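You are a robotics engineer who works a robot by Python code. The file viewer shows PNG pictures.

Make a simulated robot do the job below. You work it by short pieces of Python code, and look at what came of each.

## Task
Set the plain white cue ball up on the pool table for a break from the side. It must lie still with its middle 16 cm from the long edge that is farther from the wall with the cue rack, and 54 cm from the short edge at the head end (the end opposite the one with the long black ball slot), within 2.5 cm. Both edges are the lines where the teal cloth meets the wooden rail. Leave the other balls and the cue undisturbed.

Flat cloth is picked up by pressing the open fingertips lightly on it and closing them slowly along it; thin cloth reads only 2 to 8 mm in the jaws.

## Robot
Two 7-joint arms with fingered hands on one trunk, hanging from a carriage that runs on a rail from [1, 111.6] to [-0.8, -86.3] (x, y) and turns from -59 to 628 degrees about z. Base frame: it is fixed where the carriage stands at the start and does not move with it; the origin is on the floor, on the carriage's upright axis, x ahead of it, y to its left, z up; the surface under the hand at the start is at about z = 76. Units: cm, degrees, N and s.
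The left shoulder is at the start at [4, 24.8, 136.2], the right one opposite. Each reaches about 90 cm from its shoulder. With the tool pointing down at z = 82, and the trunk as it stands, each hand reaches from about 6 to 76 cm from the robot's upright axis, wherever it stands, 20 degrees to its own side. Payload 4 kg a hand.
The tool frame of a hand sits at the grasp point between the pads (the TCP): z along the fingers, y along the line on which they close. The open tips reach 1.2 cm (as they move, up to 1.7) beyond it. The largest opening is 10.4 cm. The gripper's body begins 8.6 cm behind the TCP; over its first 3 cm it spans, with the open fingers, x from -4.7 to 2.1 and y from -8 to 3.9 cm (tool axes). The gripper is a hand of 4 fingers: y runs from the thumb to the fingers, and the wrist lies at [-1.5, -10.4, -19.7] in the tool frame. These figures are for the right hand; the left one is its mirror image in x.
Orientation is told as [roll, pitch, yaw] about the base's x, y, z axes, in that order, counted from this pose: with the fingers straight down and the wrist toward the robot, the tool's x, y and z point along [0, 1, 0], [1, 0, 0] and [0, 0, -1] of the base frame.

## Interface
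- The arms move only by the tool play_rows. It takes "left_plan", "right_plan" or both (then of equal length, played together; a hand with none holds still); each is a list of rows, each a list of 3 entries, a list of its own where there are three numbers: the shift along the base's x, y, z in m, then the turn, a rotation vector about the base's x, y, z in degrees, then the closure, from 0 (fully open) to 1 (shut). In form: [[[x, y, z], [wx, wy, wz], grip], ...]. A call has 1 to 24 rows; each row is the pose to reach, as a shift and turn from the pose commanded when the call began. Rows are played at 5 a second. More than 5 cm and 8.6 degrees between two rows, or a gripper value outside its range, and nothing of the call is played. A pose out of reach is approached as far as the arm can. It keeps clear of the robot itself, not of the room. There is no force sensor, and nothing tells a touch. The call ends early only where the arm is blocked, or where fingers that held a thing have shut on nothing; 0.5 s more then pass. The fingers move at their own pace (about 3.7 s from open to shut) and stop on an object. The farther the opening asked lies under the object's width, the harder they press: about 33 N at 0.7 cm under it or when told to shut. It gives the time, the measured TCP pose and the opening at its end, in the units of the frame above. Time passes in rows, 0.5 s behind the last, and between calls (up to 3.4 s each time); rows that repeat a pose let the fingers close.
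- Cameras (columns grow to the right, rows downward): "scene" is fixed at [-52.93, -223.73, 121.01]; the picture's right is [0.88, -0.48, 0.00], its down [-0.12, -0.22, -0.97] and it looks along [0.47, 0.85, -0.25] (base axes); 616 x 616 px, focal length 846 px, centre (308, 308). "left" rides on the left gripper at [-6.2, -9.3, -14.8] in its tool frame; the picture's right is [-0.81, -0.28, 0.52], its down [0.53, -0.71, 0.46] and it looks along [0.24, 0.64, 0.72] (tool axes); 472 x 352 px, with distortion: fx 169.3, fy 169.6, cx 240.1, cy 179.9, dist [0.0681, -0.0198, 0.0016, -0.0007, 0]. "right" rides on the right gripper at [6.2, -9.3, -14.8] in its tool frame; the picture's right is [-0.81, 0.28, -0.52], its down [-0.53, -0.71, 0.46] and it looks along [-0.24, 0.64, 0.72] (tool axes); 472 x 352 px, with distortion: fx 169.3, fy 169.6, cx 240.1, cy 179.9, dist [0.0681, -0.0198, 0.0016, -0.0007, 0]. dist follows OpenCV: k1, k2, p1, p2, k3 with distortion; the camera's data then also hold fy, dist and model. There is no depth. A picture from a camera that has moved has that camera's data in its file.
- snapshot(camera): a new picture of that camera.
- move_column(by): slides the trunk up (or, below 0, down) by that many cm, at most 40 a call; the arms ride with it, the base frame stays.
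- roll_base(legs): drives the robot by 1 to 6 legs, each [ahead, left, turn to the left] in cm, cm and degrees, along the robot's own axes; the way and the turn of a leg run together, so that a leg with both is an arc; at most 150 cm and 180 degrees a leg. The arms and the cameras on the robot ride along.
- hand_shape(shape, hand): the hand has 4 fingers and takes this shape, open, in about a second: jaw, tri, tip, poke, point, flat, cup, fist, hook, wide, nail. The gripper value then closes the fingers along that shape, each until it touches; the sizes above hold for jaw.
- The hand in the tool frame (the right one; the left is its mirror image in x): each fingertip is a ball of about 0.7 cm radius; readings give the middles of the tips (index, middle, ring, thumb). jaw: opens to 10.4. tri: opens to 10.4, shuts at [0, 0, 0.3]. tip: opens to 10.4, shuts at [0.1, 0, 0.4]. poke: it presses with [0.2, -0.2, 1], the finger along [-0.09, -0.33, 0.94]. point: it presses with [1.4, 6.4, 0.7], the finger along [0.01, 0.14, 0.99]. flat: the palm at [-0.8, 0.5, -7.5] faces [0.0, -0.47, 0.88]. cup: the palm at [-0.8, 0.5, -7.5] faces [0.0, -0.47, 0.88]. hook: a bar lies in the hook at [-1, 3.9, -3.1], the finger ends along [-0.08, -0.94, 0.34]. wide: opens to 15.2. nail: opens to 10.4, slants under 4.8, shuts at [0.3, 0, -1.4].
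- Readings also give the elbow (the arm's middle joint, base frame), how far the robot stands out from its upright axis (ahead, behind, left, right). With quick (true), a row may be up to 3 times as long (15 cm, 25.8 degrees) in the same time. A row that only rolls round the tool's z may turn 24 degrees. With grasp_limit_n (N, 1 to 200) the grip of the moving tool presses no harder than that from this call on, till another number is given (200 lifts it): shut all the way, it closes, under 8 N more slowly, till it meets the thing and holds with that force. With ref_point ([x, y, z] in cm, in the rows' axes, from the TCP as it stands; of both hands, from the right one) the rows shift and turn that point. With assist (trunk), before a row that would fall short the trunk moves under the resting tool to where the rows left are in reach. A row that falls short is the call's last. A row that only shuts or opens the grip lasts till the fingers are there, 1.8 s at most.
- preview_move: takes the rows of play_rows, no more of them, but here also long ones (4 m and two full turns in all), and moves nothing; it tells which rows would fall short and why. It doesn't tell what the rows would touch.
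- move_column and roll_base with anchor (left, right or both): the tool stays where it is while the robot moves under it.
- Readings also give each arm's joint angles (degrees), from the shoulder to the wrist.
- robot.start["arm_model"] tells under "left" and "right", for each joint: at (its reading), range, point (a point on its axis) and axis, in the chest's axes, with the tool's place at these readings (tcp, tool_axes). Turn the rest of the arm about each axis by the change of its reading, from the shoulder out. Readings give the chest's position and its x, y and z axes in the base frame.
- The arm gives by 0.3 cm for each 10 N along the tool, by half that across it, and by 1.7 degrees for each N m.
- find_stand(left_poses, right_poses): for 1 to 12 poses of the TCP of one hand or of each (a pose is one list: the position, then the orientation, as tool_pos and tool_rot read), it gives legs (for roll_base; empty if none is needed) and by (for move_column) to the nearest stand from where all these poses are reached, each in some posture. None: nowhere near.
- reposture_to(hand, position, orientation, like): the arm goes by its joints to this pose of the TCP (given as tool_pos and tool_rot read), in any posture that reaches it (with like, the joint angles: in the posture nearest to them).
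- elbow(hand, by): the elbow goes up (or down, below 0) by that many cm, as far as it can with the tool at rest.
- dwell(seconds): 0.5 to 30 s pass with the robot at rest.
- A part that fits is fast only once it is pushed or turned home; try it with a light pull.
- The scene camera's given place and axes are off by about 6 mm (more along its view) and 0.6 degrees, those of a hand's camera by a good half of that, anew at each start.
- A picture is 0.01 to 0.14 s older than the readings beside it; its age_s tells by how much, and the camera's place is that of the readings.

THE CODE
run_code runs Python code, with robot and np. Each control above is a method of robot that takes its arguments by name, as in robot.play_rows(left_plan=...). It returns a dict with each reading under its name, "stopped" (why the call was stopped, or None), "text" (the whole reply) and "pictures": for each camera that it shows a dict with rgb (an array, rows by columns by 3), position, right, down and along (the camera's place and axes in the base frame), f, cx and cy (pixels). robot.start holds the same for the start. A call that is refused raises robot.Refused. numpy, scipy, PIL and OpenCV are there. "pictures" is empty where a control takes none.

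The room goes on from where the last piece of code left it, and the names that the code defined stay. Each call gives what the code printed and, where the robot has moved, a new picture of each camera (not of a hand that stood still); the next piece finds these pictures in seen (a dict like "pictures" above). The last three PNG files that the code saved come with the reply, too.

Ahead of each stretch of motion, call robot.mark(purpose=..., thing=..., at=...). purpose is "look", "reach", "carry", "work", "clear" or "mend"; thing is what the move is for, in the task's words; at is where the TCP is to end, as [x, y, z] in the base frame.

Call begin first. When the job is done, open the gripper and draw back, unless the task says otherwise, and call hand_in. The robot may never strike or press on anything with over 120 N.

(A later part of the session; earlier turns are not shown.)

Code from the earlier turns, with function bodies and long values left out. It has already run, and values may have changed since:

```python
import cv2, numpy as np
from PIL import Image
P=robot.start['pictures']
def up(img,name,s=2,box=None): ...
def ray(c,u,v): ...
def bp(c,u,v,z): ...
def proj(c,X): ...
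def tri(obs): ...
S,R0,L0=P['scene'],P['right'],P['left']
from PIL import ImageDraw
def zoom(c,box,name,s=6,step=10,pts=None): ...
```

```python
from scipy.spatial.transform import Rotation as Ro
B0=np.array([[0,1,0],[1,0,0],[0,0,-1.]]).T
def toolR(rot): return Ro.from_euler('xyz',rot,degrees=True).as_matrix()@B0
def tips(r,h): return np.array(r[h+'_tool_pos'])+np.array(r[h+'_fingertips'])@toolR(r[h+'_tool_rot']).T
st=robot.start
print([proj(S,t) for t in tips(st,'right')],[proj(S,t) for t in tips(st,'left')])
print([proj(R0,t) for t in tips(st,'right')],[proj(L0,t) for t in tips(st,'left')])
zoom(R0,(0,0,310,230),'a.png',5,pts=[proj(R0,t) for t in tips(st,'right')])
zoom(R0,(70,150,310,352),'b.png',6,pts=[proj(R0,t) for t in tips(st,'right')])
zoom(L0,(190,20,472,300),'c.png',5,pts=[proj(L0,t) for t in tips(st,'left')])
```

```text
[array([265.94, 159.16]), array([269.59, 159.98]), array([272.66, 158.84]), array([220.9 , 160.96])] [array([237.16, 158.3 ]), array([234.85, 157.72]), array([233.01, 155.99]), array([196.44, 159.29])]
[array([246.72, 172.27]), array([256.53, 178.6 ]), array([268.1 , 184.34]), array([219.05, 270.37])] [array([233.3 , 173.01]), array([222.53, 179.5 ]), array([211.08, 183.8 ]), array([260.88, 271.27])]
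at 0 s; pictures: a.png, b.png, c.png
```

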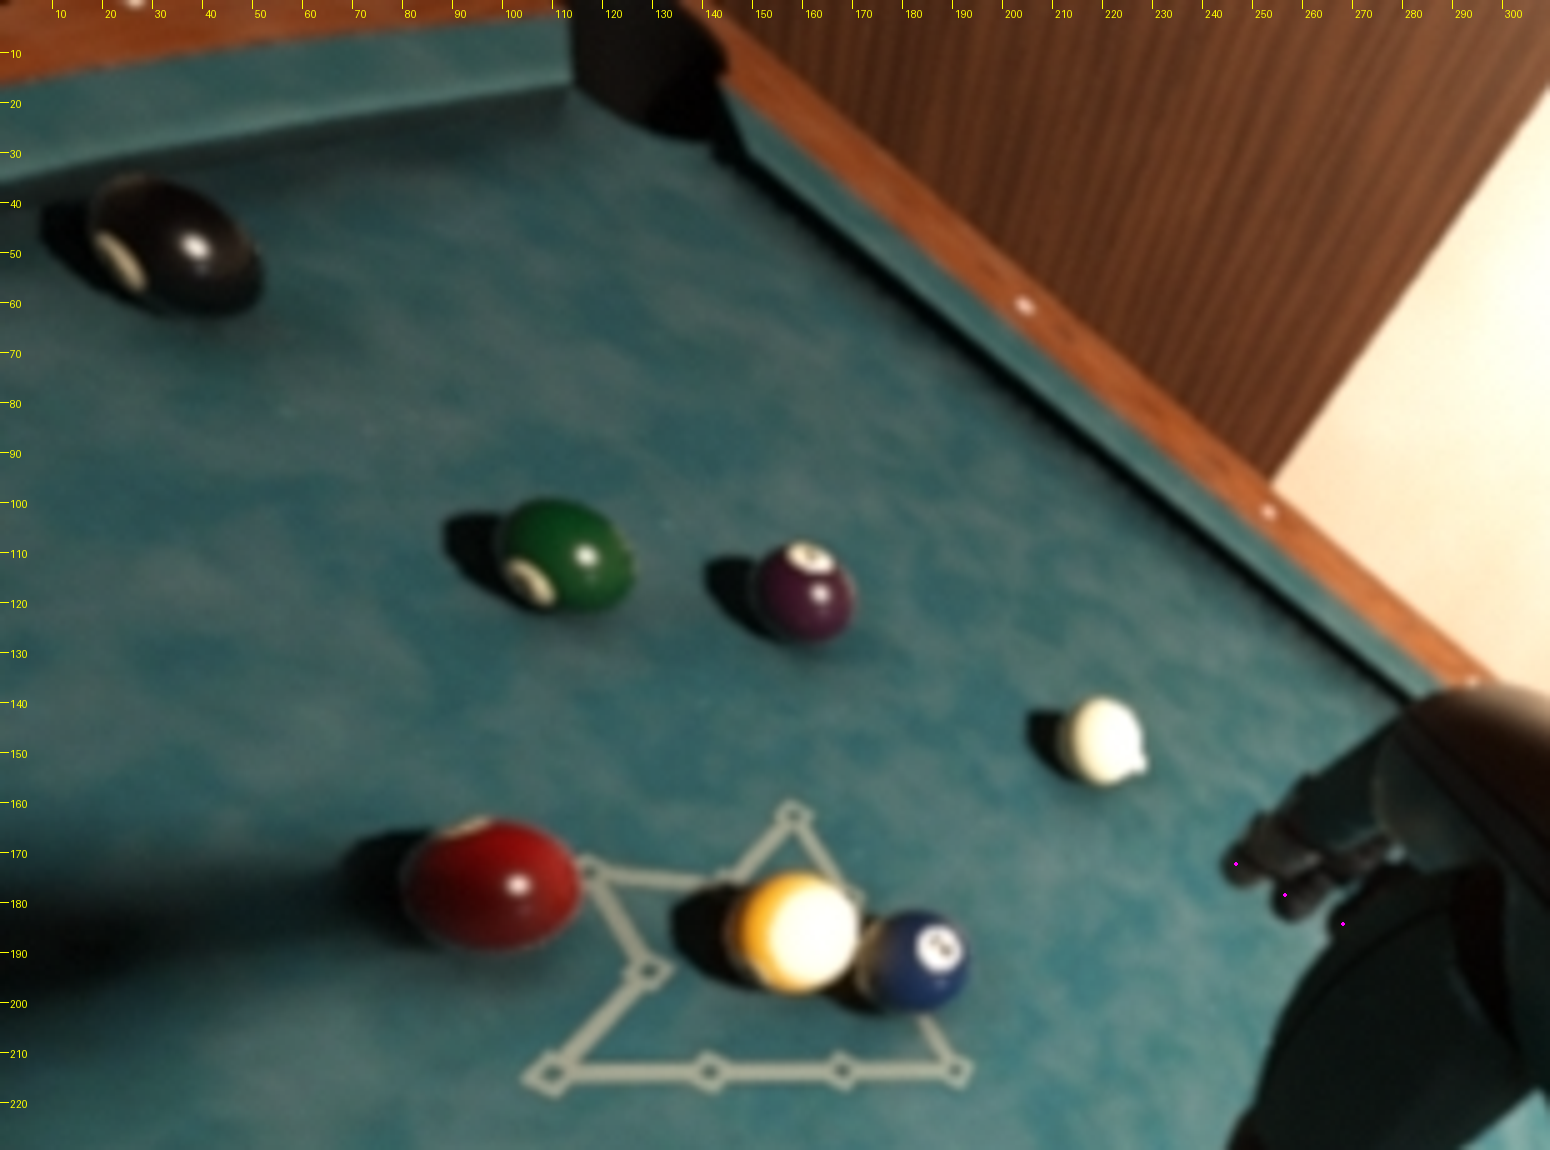

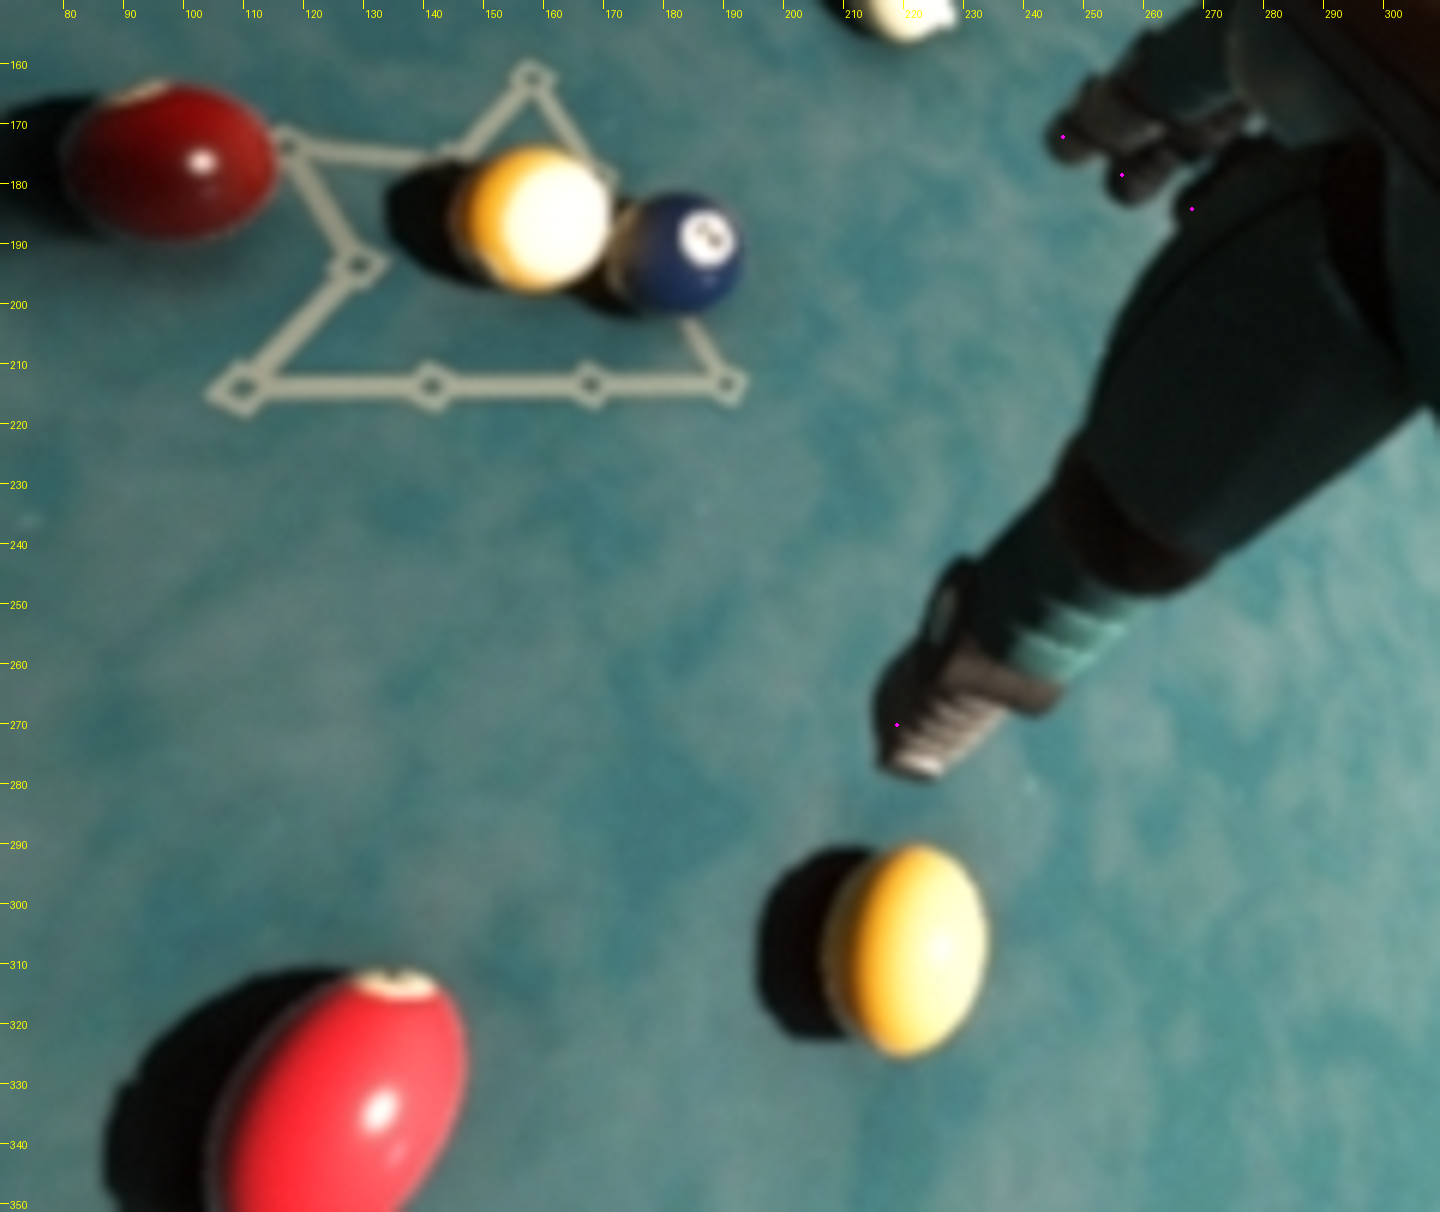

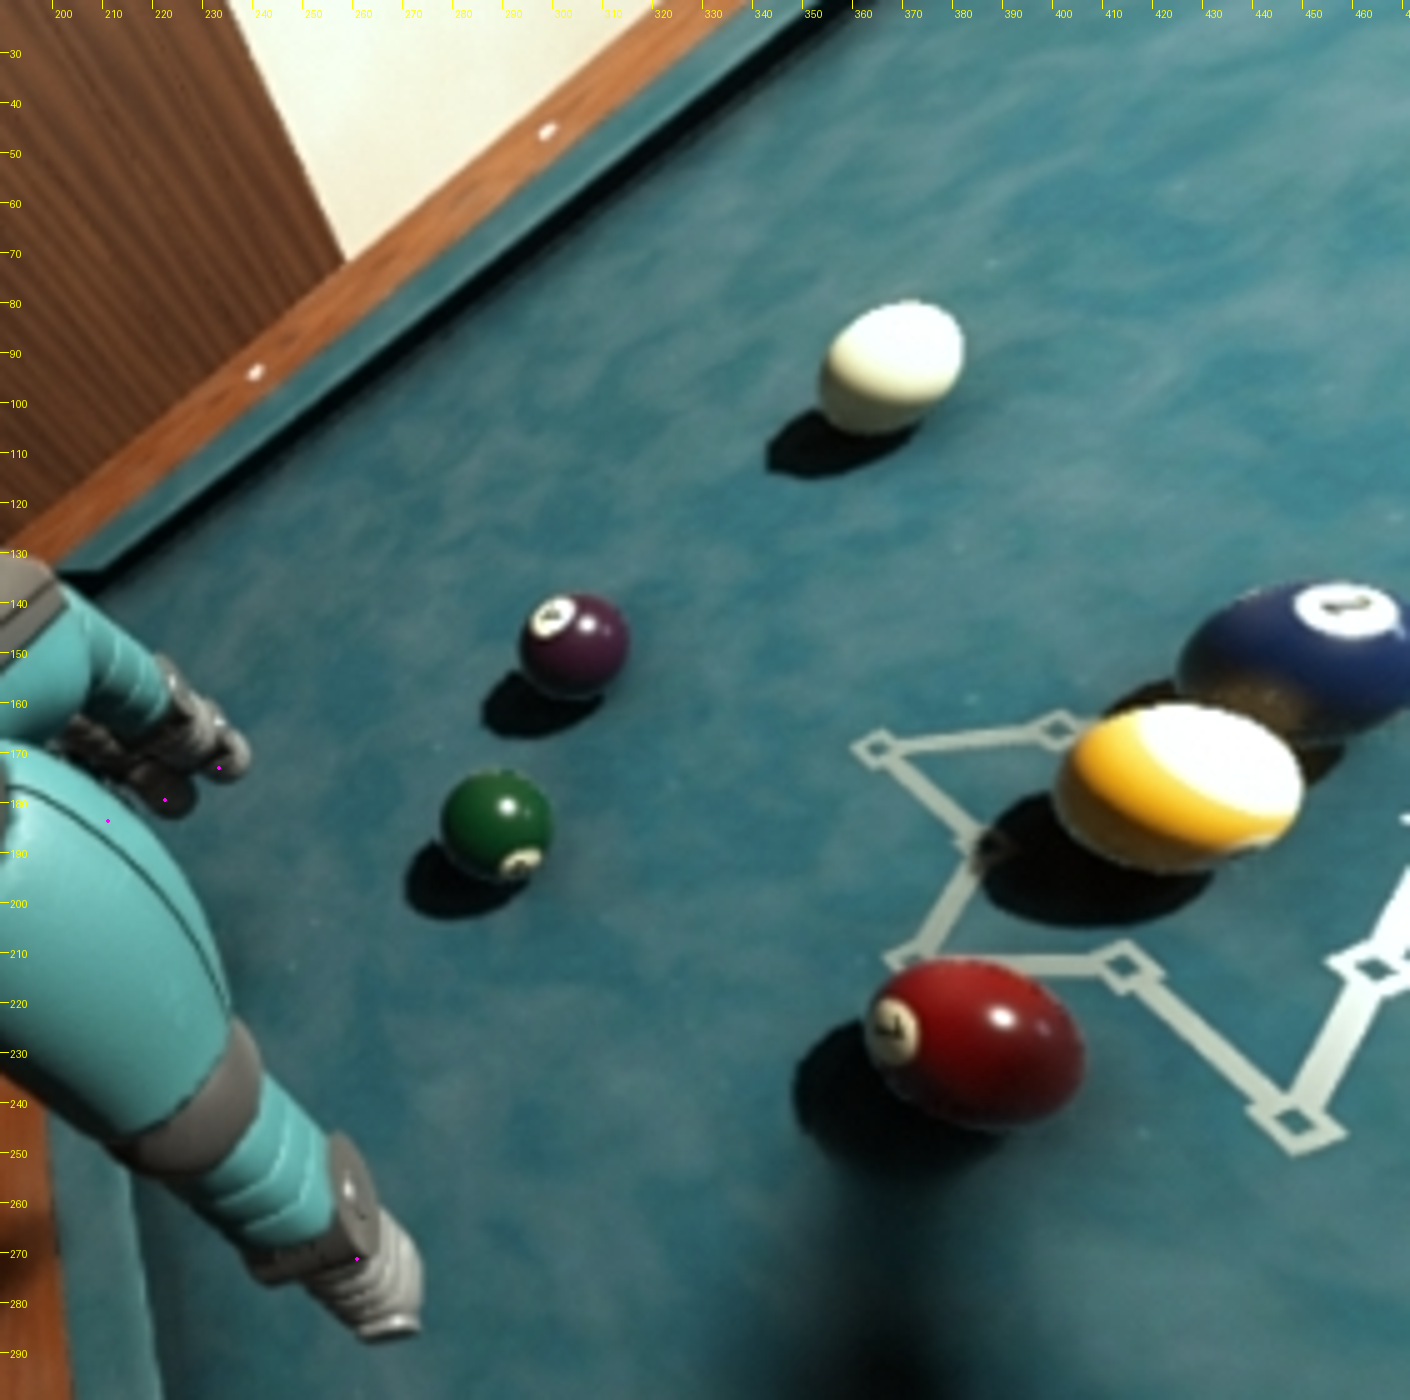

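```python
from scipy.optimize import least_squares
from scipy.ndimage import map_coordinates
def cen(c,u,v,r=6,rv=None):
    rv=rv or r
    im=np.asarray(c['rgb']).astype(float).min(2)
    u0,v0=int(round(u)),int(round(v))
    ys,xs=np.mgrid[max(v0-rv,0):min(v0+rv+1,im.shape[0]),max(u0-r,0):min(u0+r+1,im.shape[1])]
    w=im[ys,xs];bg=np.median(np.r_[w[0],w[-1],w[:,0],w[:,-1]]);w=np.clip(w-bg-0.3*(w.max()-bg),0,None)
    return np.array([(w*xs).sum()/w.sum(),(w*ys).sum()/w.sum()])
def edge(c,p0,p1,n=12,w=5):
    im=np.asarray(c['rgb']).astype(float); f=(im[...,0]-im[...,1])
    p0=np.array(p0,float);p1=np.array(p1,float);t=(p1-p0)/np.linalg.norm(p1-p0);nn=np.array([-t[1],t[0]])
    out=[]
    for a in np.linspace(0,1,n):
        p=p0+a*(p1-p0);s=np.arange(-w,w+.01,.25)
        val=np.mean([map_coordinates(f,[(p+k*t)[1]+s*nn[1],(p+k*t)[0]+s*nn[0]],order=1,mode='nearest') for k in(-2,-1,0,1,2)],0)
        if val.max()<8 or val.min()>-5: continue
        m=(val.max()+val.min())/2
        i=np.where((val[:-1]-m)*(val[1:]-m)<=0)[0]
        if len(i)==0: continue
        i=i[np.argmax(np.abs(val[i+1]-val[i]))]
        out.append(p+nn*(s[i]+.25*(m-val[i])/(val[i+1]-val[i])))
    return np.array(out)
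def bb(x0,x1,y0,y1,s,o): return np.array([o[0]+x0/s-.5,o[0]+x1/s-.5,o[1]+y0/s-.5,o[1]+y1/s-.5])
cams={'S':(S,'scene'),'R0':(R0,'right'),'L0':(L0,'left')}
balls=[]
for n,b in dict(white=(1060,1144,697,786),purple=(754,854,541,643),green=(495,634,498,613),maroon=(402,583,819,952),black=(88,263,175,317),nine=(728,861,871,995),blue=(856,970,909,1013)).items(): balls.append(('R0',n,bb(*b,5,(0,0))))
balls.append(('R0','yellow',bb(822,989,844,1057,6,(70,150))))
for n,b in dict(white=(819,964,300,435),purple=(519,630,592,699),green=(441,552,770,884),maroon=(864,1085,957,1129),nine=(1054,1304,702,873)).items(): balls.append(('L0',n,bb(*b,5,(190,20))))
for n,b in dict(white=(1137,1268,292,423),purple=(841,960,238,357),green=(623,739,227,343),maroon=(371,497,291,417),black=(502,613,165,275),nine=(565,695,315,446),blue=(661,793,335,467),yellow=(441,595,467,622),red=(98,247,416,566)).items(): balls.append(('S',n,bb(*b,6,(160,190))))
balls.append(('S','orange',bb(268,398,281,409,6,(0,190))))
nodes=[('R0','A',(158.1,162.5)),('R0','B',(109.9,214)),('R0','C',(141.3,213.7)),('R0','F',(129.2,193.4))]+[('L0',n,(190+x/5-.5,20+y/5-.5)) for n,x,y in[('A',878,748),('B',1296,1122),('C',1376,968),('F',1124,966)]]
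dia=[('S',('L',-1,-2),cen(S,200,517,10,6)),('S',('L',-1,-1),cen(S,119,421,8,5)),('S',('L',-1,1),cen(S,31,318,6,4)),('S',('L',-1,2),cen(S,5,287,5,3)),
('S',('S',-1,1),cen(S,96.5,228,5,2)),('S',('S',1,1),cen(S,267,213,4,2)),('S',('L',1,2),cen(S,485,233,4,2)),('S',('L',1,1),cen(S,556,249,4,2)),
('S',('C',-1,-2),cen(S,490,478,12,7)),('S',('C',-1,2),cen(S,170,286.5,6,3)),('S',('C',1,2),cen(S,377,261,5,3)),
('R0',('L',1,3),cen(R0,204.5,60.7,3)),('R0',('L',1,2),cen(R0,253.3,102,2)),('L0',('L',1,3),cen(L0,240.5,94,3)),('L0',('L',1,2),cen(L0,299,45.7,3))]
for d in dia: print(d)
edges=[('S','x-',edge(S,(12,271),(76,340),8)),('S','x-',edge(S,(108,372),(334,610),16)),('S','y+',edge(S,(75,233),(235,218.5),10,3)),('S','y+',edge(S,(270,215.5),(330,210),5,3)),('S','x+',edge(S,(380,212),(600,265),12,4)),
('R0','y+',edge(R0,(5,15),(100,4),10,4)),('R0','x+',edge(R0,(150,21),(280,131),12,4)),('L0','x+',edge(L0,(206,128),(360,4),12,4)),('L0','y+',edge(L0,(199,248),(208,346),10,4))]
for e in edges: print(e[0],e[1],len(e[2]))
tipobs=[('S',tips(st,'right')[3],(160+476/8-.5,30+997/8-.5),1.5),('S',tips(st,'left')[3],(160+285/8-.5,30+985/8-.5),1.5),('S',tips(st,'left')[0],(160+607/8-.5,30+972/8-.5),1.5),('S',tips(st,'right')[2],(160+885/8-.5,30+975/8-.5),1.5)]
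def adj(c,d):
    M=np.array([c['right'],c['down'],c['along']]).T
    U,_,Vt=np.linalg.svd(M);M=U@Vt
    M2=M@Ro.from_rotvec(np.radians(d[3:6])).as_matrix()
    o=dict(c);o['position']=np.array(c['position'])+M@d[:3];o['right'],o['down'],o['along']=M2.T;return o
def projN(c,X): 
    return proj(c,np.atleast_2d(X)).T
ang=np.linspace(0,2*np.pi,72,endpoint=False)
def outline(c,X,r):
    d=X-c['position'];D=np.linalg.norm(d);d=d/D;a=np.cross(d,[0,0,1.]);a/=np.linalg.norm(a);b=np.cross(d,a)
    return projN(c,X-d*r*r/D+r*np.sqrt(1-r*r/D/D)*(np.outer(np.cos(ang),a)+np.outer(np.sin(ang),b)))
par=dict(scene=np.zeros(6),right=np.zeros(6),left=np.zeros(6),T=np.array([40,-97,-.5]),zc=np.array([76.5]),zr=np.array([81.]),s=np.array([28.5]),a=np.array([66.]),b=np.array([124.]),hw=np.array([62.]),hl=np.array([119.]),r=np.array([2.86]),sx=np.array([28.]),sy=np.array([56.]))
for cn,n,b in balls: par.setdefault('b_'+n,bp(cams[cn][0],b[:2].mean(),b[2:].mean(),80)[:2])
for cn,n,p in nodes: par.setdefault('n_'+n,bp(cams[cn][0],*p,77)[:2])
def T2B(p,x,y,z):
    t=np.radians(p['T'][2]);return np.array([p['T'][0]+x*np.cos(t)-y*np.sin(t),p['T'][1]+x*np.sin(t)+y*np.cos(t),z])
def B2T(p,X):
    t=np.radians(p['T'][2]);d=np.array(X[:2])-p['T'][:2];return np.array([d[0]*np.cos(t)+d[1]*np.sin(t),-d[0]*np.sin(t)+d[1]*np.cos(t)])
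def camsadj(p): 
    C={k:adj(c,p[n]) for k,(c,n) in cams.items()}
    for k in C:
        if 'e_'+k in p: C[k]=adj(C[k],p['e_'+k])
    return C
def res(p,verbose=False):
    C=camsadj(p);out=[]
    def add(n,r,s):
        out.append(np.ravel(r/s))
        if verbose: print(n,np.round(r,2))
    add('scene',p['scene'],np.array([.5,.5,.9,.45,.45,.45]))
    for h in('left','right'): add(h,p[h],np.array([.25,.25,.45,.3,.3,.3]))
    for k in p:
        if k.startswith('e_'): add(k,p[k],np.array([.12,.12,.12,.1,.1,.1]))
    for cn,n,b in balls:
        o=outline(C[cn],np.r_[p['b_'+n],p['zc']+p['r']],p['r'][0])
        add(cn+n,np.array([o[:,0].min(),o[:,0].max(),o[:,1].min(),o[:,1].max()])-b,.5)
    for cn,n,q in nodes: add(cn+n,proj(C[cn],np.r_[p['n_'+n],p['zc']])-q,.3)
    for cn,(k,i,j),q in dia:
        if k=='L': X=T2B(p,i*p['a'][0],j*p['s'][0],p['zr'][0])
        elif k=='S': X=T2B(p,i*p['s'][0],j*p['b'][0],p['zr'][0])
        else: X=T2B(p,i*p['sx'][0],j/2*p['sy'][0],p['zc'][0])
        add(cn+str((k,i,j)),proj(C[cn],X)-q,.35)
    for cn,k,pts in edges:
        sg=1 if k[1]=='+' else -1;z=p['zr'][0]
        if k[0]=='x': A,B=T2B(p,sg*p['hw'][0],-100,z),T2B(p,sg*p['hw'][0],100,z)
        else: A,B=T2B(p,-50,sg*p['hl'][0],z),T2B(p,50,sg*p['hl'][0],z)
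        c=C[cn];n=np.cross(A-c['position'],B-c['position']);n/=np.linalg.norm(n)
        add(cn+k,np.array([ray(c,*q)@n for q in pts])*c['f'],.7)
    for cn,X,q,s in tipobs: add('tip',proj(C[cn],X)-q,s)
    add('zc',p['zc']-76,1.)
    return np.concatenate(out)
def solve(par):
    keys=list(par);sz=np.cumsum([0]+[len(par[k]) for k in keys])
    un=lambda x:{k:x[sz[i]:sz[i+1]] for i,k in enumerate(keys)}
    r=least_squares(lambda x:res(un(x)),np.concatenate([par[k] for k in keys]).astype(float),loss='soft_l1',f_scale=2)
    sd=un(np.sqrt(np.diag(np.linalg.pinv(r.jac.T@r.jac))));p=un(r.x)
    for k in keys: print(k,p[k],'+-',sd[k])
    print('cost',r.cost,len(r.fun));return p
par=solve(par);_=res(par,True)
```

```text
('S', ('L', -1, -2), array([199.58, 516.69]))
('S', ('L', -1, -1), array([118.44, 421.15]))
('S', ('L', -1, 1), array([ 31.17, 317.73]))
('S', ('L', -1, 2), array([  4.83, 286.74]))
('S', ('S', -1, 1), array([ 96.57, 228.  ]))
('S', ('S', 1, 1), array([266.99, 213.  ]))
('S', ('L', 1, 2), array([484.45, 233.  ]))
('S', ('L', 1, 1), array([556.  , 249.27]))
('S', ('C', -1, -2), array([489.47, 477.95]))
('S', ('C', -1, 2), array([170.38, 286.56]))
('S', ('C', 1, 2), array([377.28, 261.14]))
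('R0', ('L', 1, 3), array([204.46,  60.75]))
('R0', ('L', 1, 2), array([253.28, 101.94]))
('L0', ('L', 1, 3), array([240.71,  94.02]))
('L0', ('L', 1, 2), array([298.92,  45.84]))
S x- 8
S x- 16
S y+ 10
S y+ 5
S x+ 12
R0 y+ 10
R0 x+ 12
L0 x+ 12
L0 y+ 10
scene [ 0.35 -0.31 -0.09 -0.55 -0.01  0.37] +- [0.45 0.24 0.82 0.03 0.12 0.05]
right [-0.08  0.19 -0.52 -0.2  -0.01  0.18] +- [0.19 0.2  0.22 0.15 0.15 0.14]
left [ 0.07  0.18  0.86  0.11 -0.05  0.08] +- [0.21 0.17 0.22 0.14 0.19 0.14]
T [ 39.09 -97.82  -0.56] +- [0.23 0.34 0.13]
zc [75.96] +- [0.2]
zr [80.11] +- [0.2]
s [27.92] +- [0.12]
a [64.38] +- [0.27]
b [120.39] +- [0.57]
hw [60.38] +- [0.26]
hl [116.07] +- [0.49]
r [2.84] +- [0.02]
sx [28.13] +- [0.16]
sy [56.33] +- [0.26]
b_white [ 64.68 -39.59] +- [0.25 0.24]
b_purple [ 60.55 -20.03] +- [0.24 0.24]
b_green [ 53.3  -11.56] +- [0.23 0.25]
b_maroon [ 36.41 -21.08] +- [0.19 0.22]
b_black [56.65  9.02] +- [0.27 0.35]
b_nine [ 40.93 -31.46] +- [0.19 0.21]
b_blue [ 42.73 -36.96] +- [0.21 0.23]
b_yellow [ 23.67 -56.98] +- [0.2  0.26]
b_red [ 16.18 -41.45] +- [0.25 0.47]
b_orange [-3.73  5.58] +- [0.28 0.66]
n_A [ 48.52 -27.22] +- [0.21 0.22]
n_B [ 31.41 -27.07] +- [0.19 0.21]
n_C [ 34.22 -32.03] +- [0.19 0.21]
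n_F [ 37.11 -27.13] +- [0.19 0.21]
cost 68.35595735983344 260
scene [ 0.35 -0.31 -0.09 -0.55 -0.01  0.37]
left [ 0.07  0.18  0.86  0.11 -0.05  0.08]
right [-0.08  0.19 -0.52 -0.2  -0.01  0.18]
R0white [ 0.1  -0.4   0.67 -0.62]
R0purple [-0.85  0.39  0.3   0.16]
R0green [-0.26  0.3  -0.48  0.49]
R0maroon [-0.38 -0.02 -0.47 -0.04]
R0black [-0.39  0.33 -0.35  0.42]
R0nine [-0.13 -0.54  0.71 -1.03]
R0blue [-0.22  0.11 -0.44  0.44]
R0yellow [ 0.74 -0.48  0.37 -0.77]
L0white [-0.09  0.02  0.49 -0.68]
L0purple [-0.51  0.12 -0.03  0.06]
L0green [-0.66  0.44  0.19 -0.36]
L0maroon [-0.09  0.4  -0.17  0.05]
L0nine [ 0.31 -0.08  0.61 -0.67]
Swhite [ 0.05 -0.04  0.59  0.51]
Spurple [-0.03  0.5   0.18  0.78]
Sgreen [-0.4   0.32 -0.07  0.7 ]
Smaroon [-0.01  0.53 -0.13  0.38]
Sblack [ 0.04  0.15 -0.24  0.08]
Snine [-0.02  0.46  0.43  0.76]
Sblue [-0.18  0.35 -0.15  0.41]
Syellow [-0.29 -0.28  0.54  0.33]
Sred [ 0.12 -0.12  0.34 -0.28]
Sorange [-0.18  0.18  0.08 -0.1 ]
R0A [ 0.18 -0.04]
R0B [-0.08  0.07]
R0C [0.14 0.03]
R0F [0.05 0.15]
L0A [-0.02  0.18]
L0B [-0.01 -0.09]
L0C [-0.04  0.11]
L0F [-0.08  0.02]
S('L', -1, -2) [0.13 0.53]
S('L', -1, -1) [ 0.1 -0. ]
S('L', -1, 1) [-0.05 -0.02]
S('L', -1, 2) [ 0.08 -0.07]
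S('S', -1, 1) [-0.18 -0.07]
S('S', 1, 1) [0.05 0.36]
S('L', 1, 2) [0.06 0.07]
S('L', 1, 1) [0.86 0.28]
S('C', -1, -2) [-0.19 -1.28]
S('C', -1, 2) [-0.88 -1.17]
S('C', 1, 2) [-3.05 -0.62]
R0('L', 1, 3) [0.13 0.2 ]
R0('L', 1, 2) [0.24 0.29]
L0('L', 1, 3) [-0.05  0.26]
L0('L', 1, 2) [ 0.3  -0.11]
Sx- [-0.08 -0.07 -0.09 -0.18 -0.07 -0.14 -0.08 -0.2 ]
Sx- [-0.   -0.41 -0.2   0.12 -0.03 -0.15 -0.06  0.15 -0.07 -0.05  0.08 -0.15
  0.13  0.03  0.11  0.14]
Sy+ [0.3  0.31 0.25 0.13 0.25 0.25 0.22 0.27 0.12 0.21]
Sy+ [0.23 0.07 0.09 0.07 0.12]
Sx+ [-0.18 -0.2  -0.14 -0.12 -0.09 -0.23 -0.23 -0.15 -0.18 -0.24 -0.28 -0.24]
R0y+ [-0.02 -0.03  0.03 -0.    0.01 -0.03 -0.03 -0.03 -0.01  0.  ]
R0x+ [-0.03 -0.11 -0.21 -0.12 -0.19 -0.15 -0.2  -0.13 -0.14 -0.28 -0.31 -0.32]
L0x+ [-0.04 -0.1  -0.01 -0.08 -0.08 -0.   -0.09 -0.17 -0.16 -0.09 -0.13 -0.06]
L0y+ [ 0.   -0.1   0.06 -0.    0.01 -0.05 -0.17 -0.04 -0.14 -0.11]
tip [-0.53  0.42]
tip [-0.94  0.18]
tip [-0.39  0.52]
tip [0.17 0.68]
zc [-0.04]
at 0 s; pictures: none, as the robot has not moved
```

```python
dia=[d for d in dia if d[1][0]!='C']
par.pop('sx');par.pop('sy')
par=solve(par)
for sg in(-1,1): 
    X=T2B(par,-par['hw'][0]+16,sg*(par['hl'][0]-54),78.85);print(sg,X,proj(camsadj(par)['S'],X))
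def bright(c,g=.5):
    o=dict(c);o['rgb']=(255*(np.asarray(c['rgb'])/255.)**g);return o
zoom(bright(S,.45),(0,300,260,616),'a.png',4,20)
zoom(bright(L0,.7),(60,190,260,352),'b.png',6,20)
```

```text
scene [ 0.14 -0.32 -0.2  -0.57  0.04  0.39] +- [0.43 0.23 0.82 0.03 0.11 0.05]
right [-0.09  0.16 -0.46 -0.12 -0.08  0.12] +- [0.19 0.19 0.21 0.15 0.15 0.13]
left [ 0.07  0.09  0.78 -0.09 -0.2   0.02] +- [0.21 0.16 0.21 0.14 0.2  0.14]
T [ 39.16 -97.5   -0.59] +- [0.23 0.34 0.12]
zc [76.01] +- [0.2]
zr [79.98] +- [0.2]
s [27.94] +- [0.12]
a [64.49] +- [0.27]
b [120.38] +- [0.57]
hw [60.49] +- [0.26]
hl [116.06] +- [0.49]
r [2.83] +- [0.02]
b_white [ 64.75 -39.45] +- [0.25 0.24]
b_purple [ 60.57 -19.92] +- [0.24 0.24]
b_green [ 53.3  -11.47] +- [0.23 0.25]
b_maroon [ 36.41 -21.04] +- [0.19 0.21]
b_black [56.64  9.11] +- [0.27 0.35]
b_nine [ 40.95 -31.4 ] +- [0.19 0.21]
b_blue [ 42.75 -36.89] +- [0.2  0.22]
b_yellow [ 23.71 -56.89] +- [0.2  0.26]
b_red [ 16.04 -41.7 ] +- [0.25 0.48]
b_orange [-3.81  5.28] +- [0.27 0.66]
n_A [ 48.53 -27.12] +- [0.21 0.22]
n_B [ 31.43 -27.03] +- [0.19 0.21]
n_C [ 34.26 -31.98] +- [0.19 0.21]
n_F [ 37.13 -27.07] +- [0.19 0.21]
cost 32.98943348246758 254
-1 [  -5.97 -159.09   78.85] [402.78 505.76]
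1 [ -4.69 -34.98  78.85] [ 92.15 275.88]
at 0 s; pictures: a.png, b.png
```

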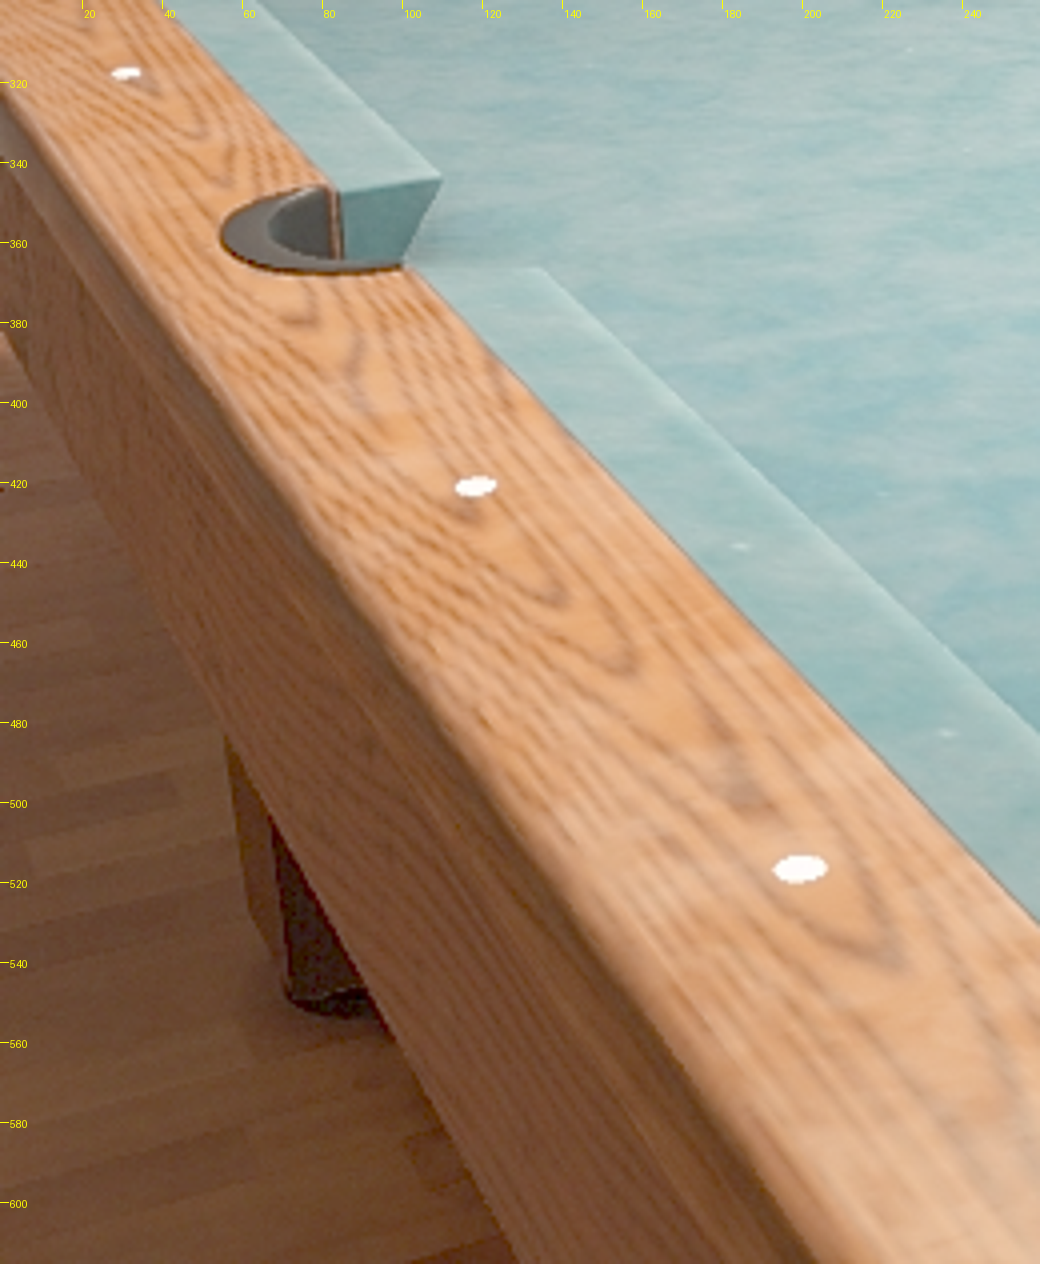

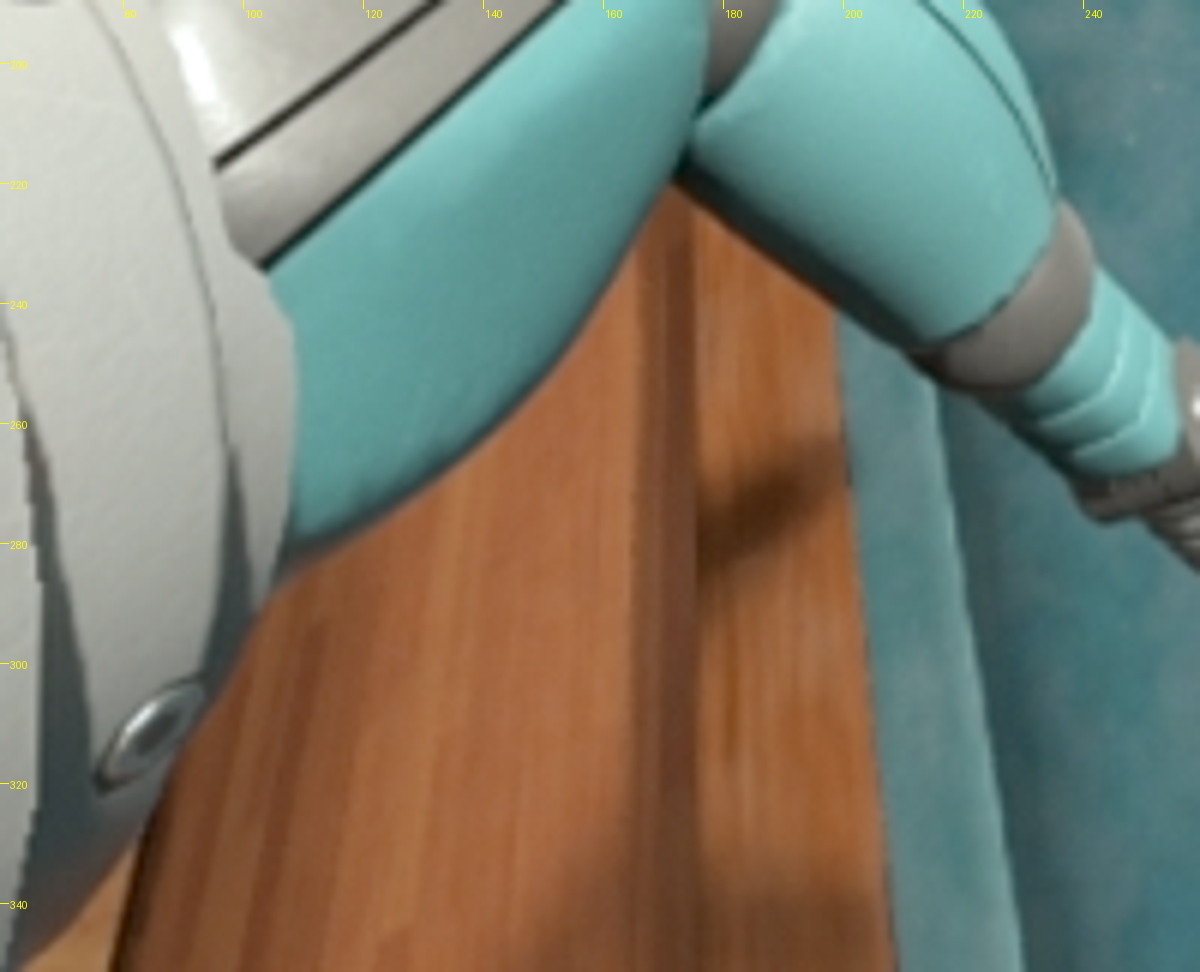

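```python
C=camsadj(par)
print('sideboard foot',bp(C['L0'],80,345,0),'rail outer',bp(C['L0'],175,300,80))
def camat(h,pos,rot):
    c0={'left':C['L0'],'right':C['R0']}[h];R_0=toolR(st[h+'_tool_rot']);p0=np.array(st[h+'_tool_pos']);D=toolR(rot)@R_0.T
    o=dict(c0);o['position']=np.array(pos)+D@(c0['position']-p0)
    for k in('right','down','along'):o[k]=D@c0[k]
    return o
for pos,rot in [((32,60,103),(0,0,0)),((32,66,103),(0,0,0)),((32,60,100),(-15,0,0)),((32,64,100),(-15,0,0))]:
    c=camat('left',pos,rot);print(pos,rot,c['position'],[np.round(proj(c,(x,27,z))) for x in(15,40,65) for z in(75,55)])
def ease(n): t=np.arange(1,n+1)/n; return t*t*(3-2*t)
def rows(p0,r0,poses,grips):
    R_0=Ro.from_euler('xyz',r0,degrees=True)
    return [[((np.array(p)-p0)/100).tolist(),(Ro.from_euler('xyz',r,degrees=True)*R_0.inv()).as_rotvec(degrees=True).tolist(),float(g)] for (p,r),g in zip(poses,grips)]
pl=np.array(st['left_tool_pos']);tl=np.array([32,62,102.])
lookrows=rows(pl,[0,0,0],[(pl+e*(tl-pl),np.array([-12,0,0])*e) for e in ease(22)],[0]*22)
print(robot.preview_move(left_plan=lookrows)['text'])
pr=np.array(st['right_tool_pos'])
for yaw in(0,-15):
    print(robot.preview_move(right_plan=rows(pr,[0,0,0],[((64.75,-39.45,90),(0,0,yaw)),((64.75,-39.45,78.8),(0,0,yaw))],[0,0]))['text'])
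print(robot.find_stand(right_poses=[[-6,-159.1,78.9,0,0,-80],[-6,-159.1,92,0,0,-80]]))
```

```text
sideboard foot [ 69.83 238.94   0.  ] rail outer [40.87 27.71 80.  ]
(32, 60, 103) (0, 0, 0) [ 23.07  53.93 117.21] [array([503., 243.]), array([530., 283.]), array([440., 143.]), array([418., 187.]), array([351.,  93.]), array([354., 137.])]
(32, 66, 103) (0, 0, 0) [ 23.07  59.93 117.21] [array([263., 186.]), array([551., 265.]), array([476., 124.]), array([443., 175.]), array([373.,  79.]), array([370., 127.])]
(32, 60, 100) (-15, 0, 0) [ 23.07  57.81 115.29] [array([534., 298.]), array([458., 310.]), array([395., 175.]), array([370., 213.]), array([328., 121.]), array([323., 162.])]
(32, 64, 100) (-15, 0, 0) [ 23.07  61.81 115.29] [array([547., 283.]), array([476., 303.]), array([413., 168.]), array([383., 208.]), array([340., 116.]), array([332., 158.])]
left hand would fall short: row 9, 10, 11, 12, 13, 14, 15, 16, 17, 18, 19 (row 9: joint 4 at its end (1 is at the shoulder); short by 3.4 cm and 1.0 degrees; another posture of the arm reaches the last pose; with assist the robot looks for a place from which the rows are in reach)
left fingertips at the last pose, as now bent (base frame): [[37.7, 61.4, 101.8], [37.8, 63.0, 101.3], [37.9, 64.8, 101.4], [26.0, 62.0, 101.8]]
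every row is in reach
right fingertips at the last pose, as now bent (base frame): [[70.4, -38.8, 78.6], [70.5, -40.5, 78.5], [70.5, -42.2, 78.9], [58.7, -39.4, 78.7]]
every row is in reach
right fingertips at the last pose, as now bent (base frame): [[70.4, -40.4, 78.6], [70.0, -42.0, 78.5], [69.6, -43.7, 78.9], [58.9, -37.9, 78.7]]
{'stopped': None, 'text': 'legs: [[-0.7, -74.99, 0.0]]\nby: -20.0', 'legs': [[-0.7, -74.99, 0.0]], 'by': -20.0, 'pictures': {}}
at 0 s; pictures: scene
```

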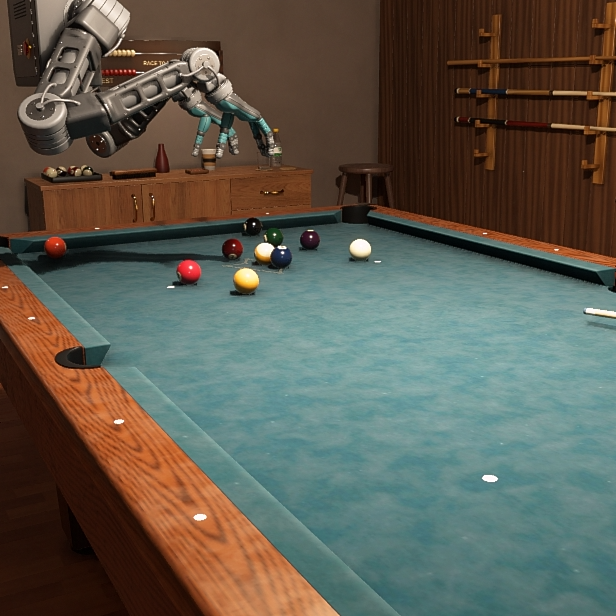

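```python
for tl,bul in [((42,58,99.),6),((44,58,98.),9)]:
    tl=np.array(tl)
    lookrows=rows(pl,[0,0,0],[(pl+e*(tl-pl)+np.array([bul,0,0])*np.sin(np.pi*e),np.array([-12,0,0])*e) for e in ease(21)],[0]*21)
    t=robot.preview_move(left_plan=lookrows)['text'];print(tl,t)
    c=camat('left',tl,(-12,0,0));print(c['position'],[np.round(proj(c,(x,27,z))) for x in(25,40,65) for z in(75,55)])
    print(np.linalg.norm(np.diff([r[0] for r in lookrows],axis=0),axis=1).max())
    if t.startswith('every'): break
```

```text
[42. 58. 99.] every row is in reach
left fingertips at the last pose, as now bent (base frame): [[47.7, 57.4, 98.8], [47.8, 59.0, 98.3], [47.9, 60.8, 98.4], [36.0, 58.0, 98.8]]
[ 33.07  55.02 114.16] [array([541., 296.]), array([468., 309.]), array([446., 208.]), array([404., 240.]), array([348., 132.]), array([340., 174.])]
0.0464119241393335
at 0 s; pictures: scene
```

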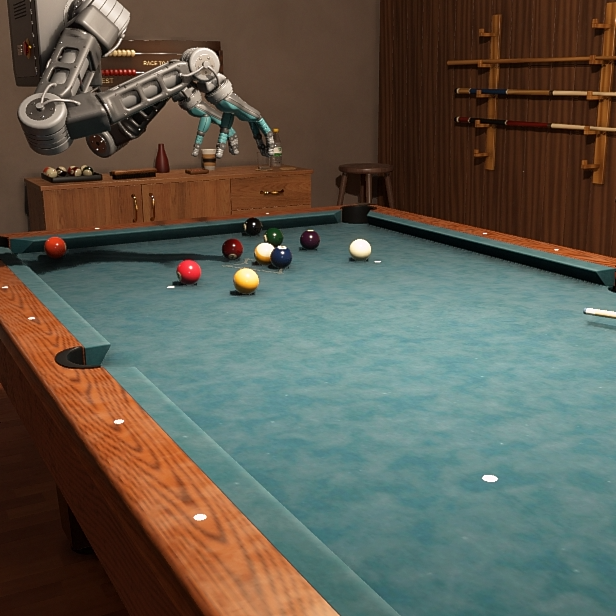

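```python
robot.mark(purpose='look',thing='long black ball slot',at=tl.tolist())
r1=robot.play_rows(left_plan=lookrows);print(r1['text'])
L1=r1['pictures'].get('left') or robot.snapshot(camera='left')['pictures']['left']
zoom(bright(L1,.6),(0,0,472,352),'a.png',3,20)
```

```text
clock: 4.6
left_tool_pos: [41.95, 58.1, 98.91]
left_tool_rot: [-11.8, 0.0, -0.1]
left_finger_gap: 10.38
left_shape: jaw
left_fingertips: [[-0.59, 5.8, 0.39], [1.15, 5.88, 0.35], [2.79, 6.06, -0.01], [0.0, -5.94, 0.24]]
left_joint angles: [-33.9, 60.0, 30.6, 93.5, 86.0, -51.4, -15.9]
left_elbow: [-2.36, 53.79, 122.48]
right_tool_pos: [30.08, -42.89, 105.7]
right_tool_rot: [0.0, -0.1, 0.1]
right_finger_gap: 10.36
right_shape: jaw
right_fingertips: [[0.6, 5.82, 0.33], [-1.06, 5.95, 0.41], [-2.77, 5.9, 0.03], [-0.02, -5.94, 0.23]]
right_joint angles: [-42.0, 24.8, 45.1, 143.5, 50.7, -76.2, -2.7]
right_elbow: [-13.53, -40.41, 113.65]
left joints allow a turn about the tool's z of: [150.0, -180.0]
trunk travel left (down, up): [-64.4, 11.9]
robot x, y, heading: [0.07, 0.43, -0.1]
stands out: [49.6, 21.0, 69.0, 49.9]
chest position: [0.03, 0.01, 136.25]
chest axes: [[1.0, 0.0, 0.0], [0.0, 1.0, 0.0], [0.0, 0.0, 1.0]]
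at 5 s; pictures: scene, left, a.png
```

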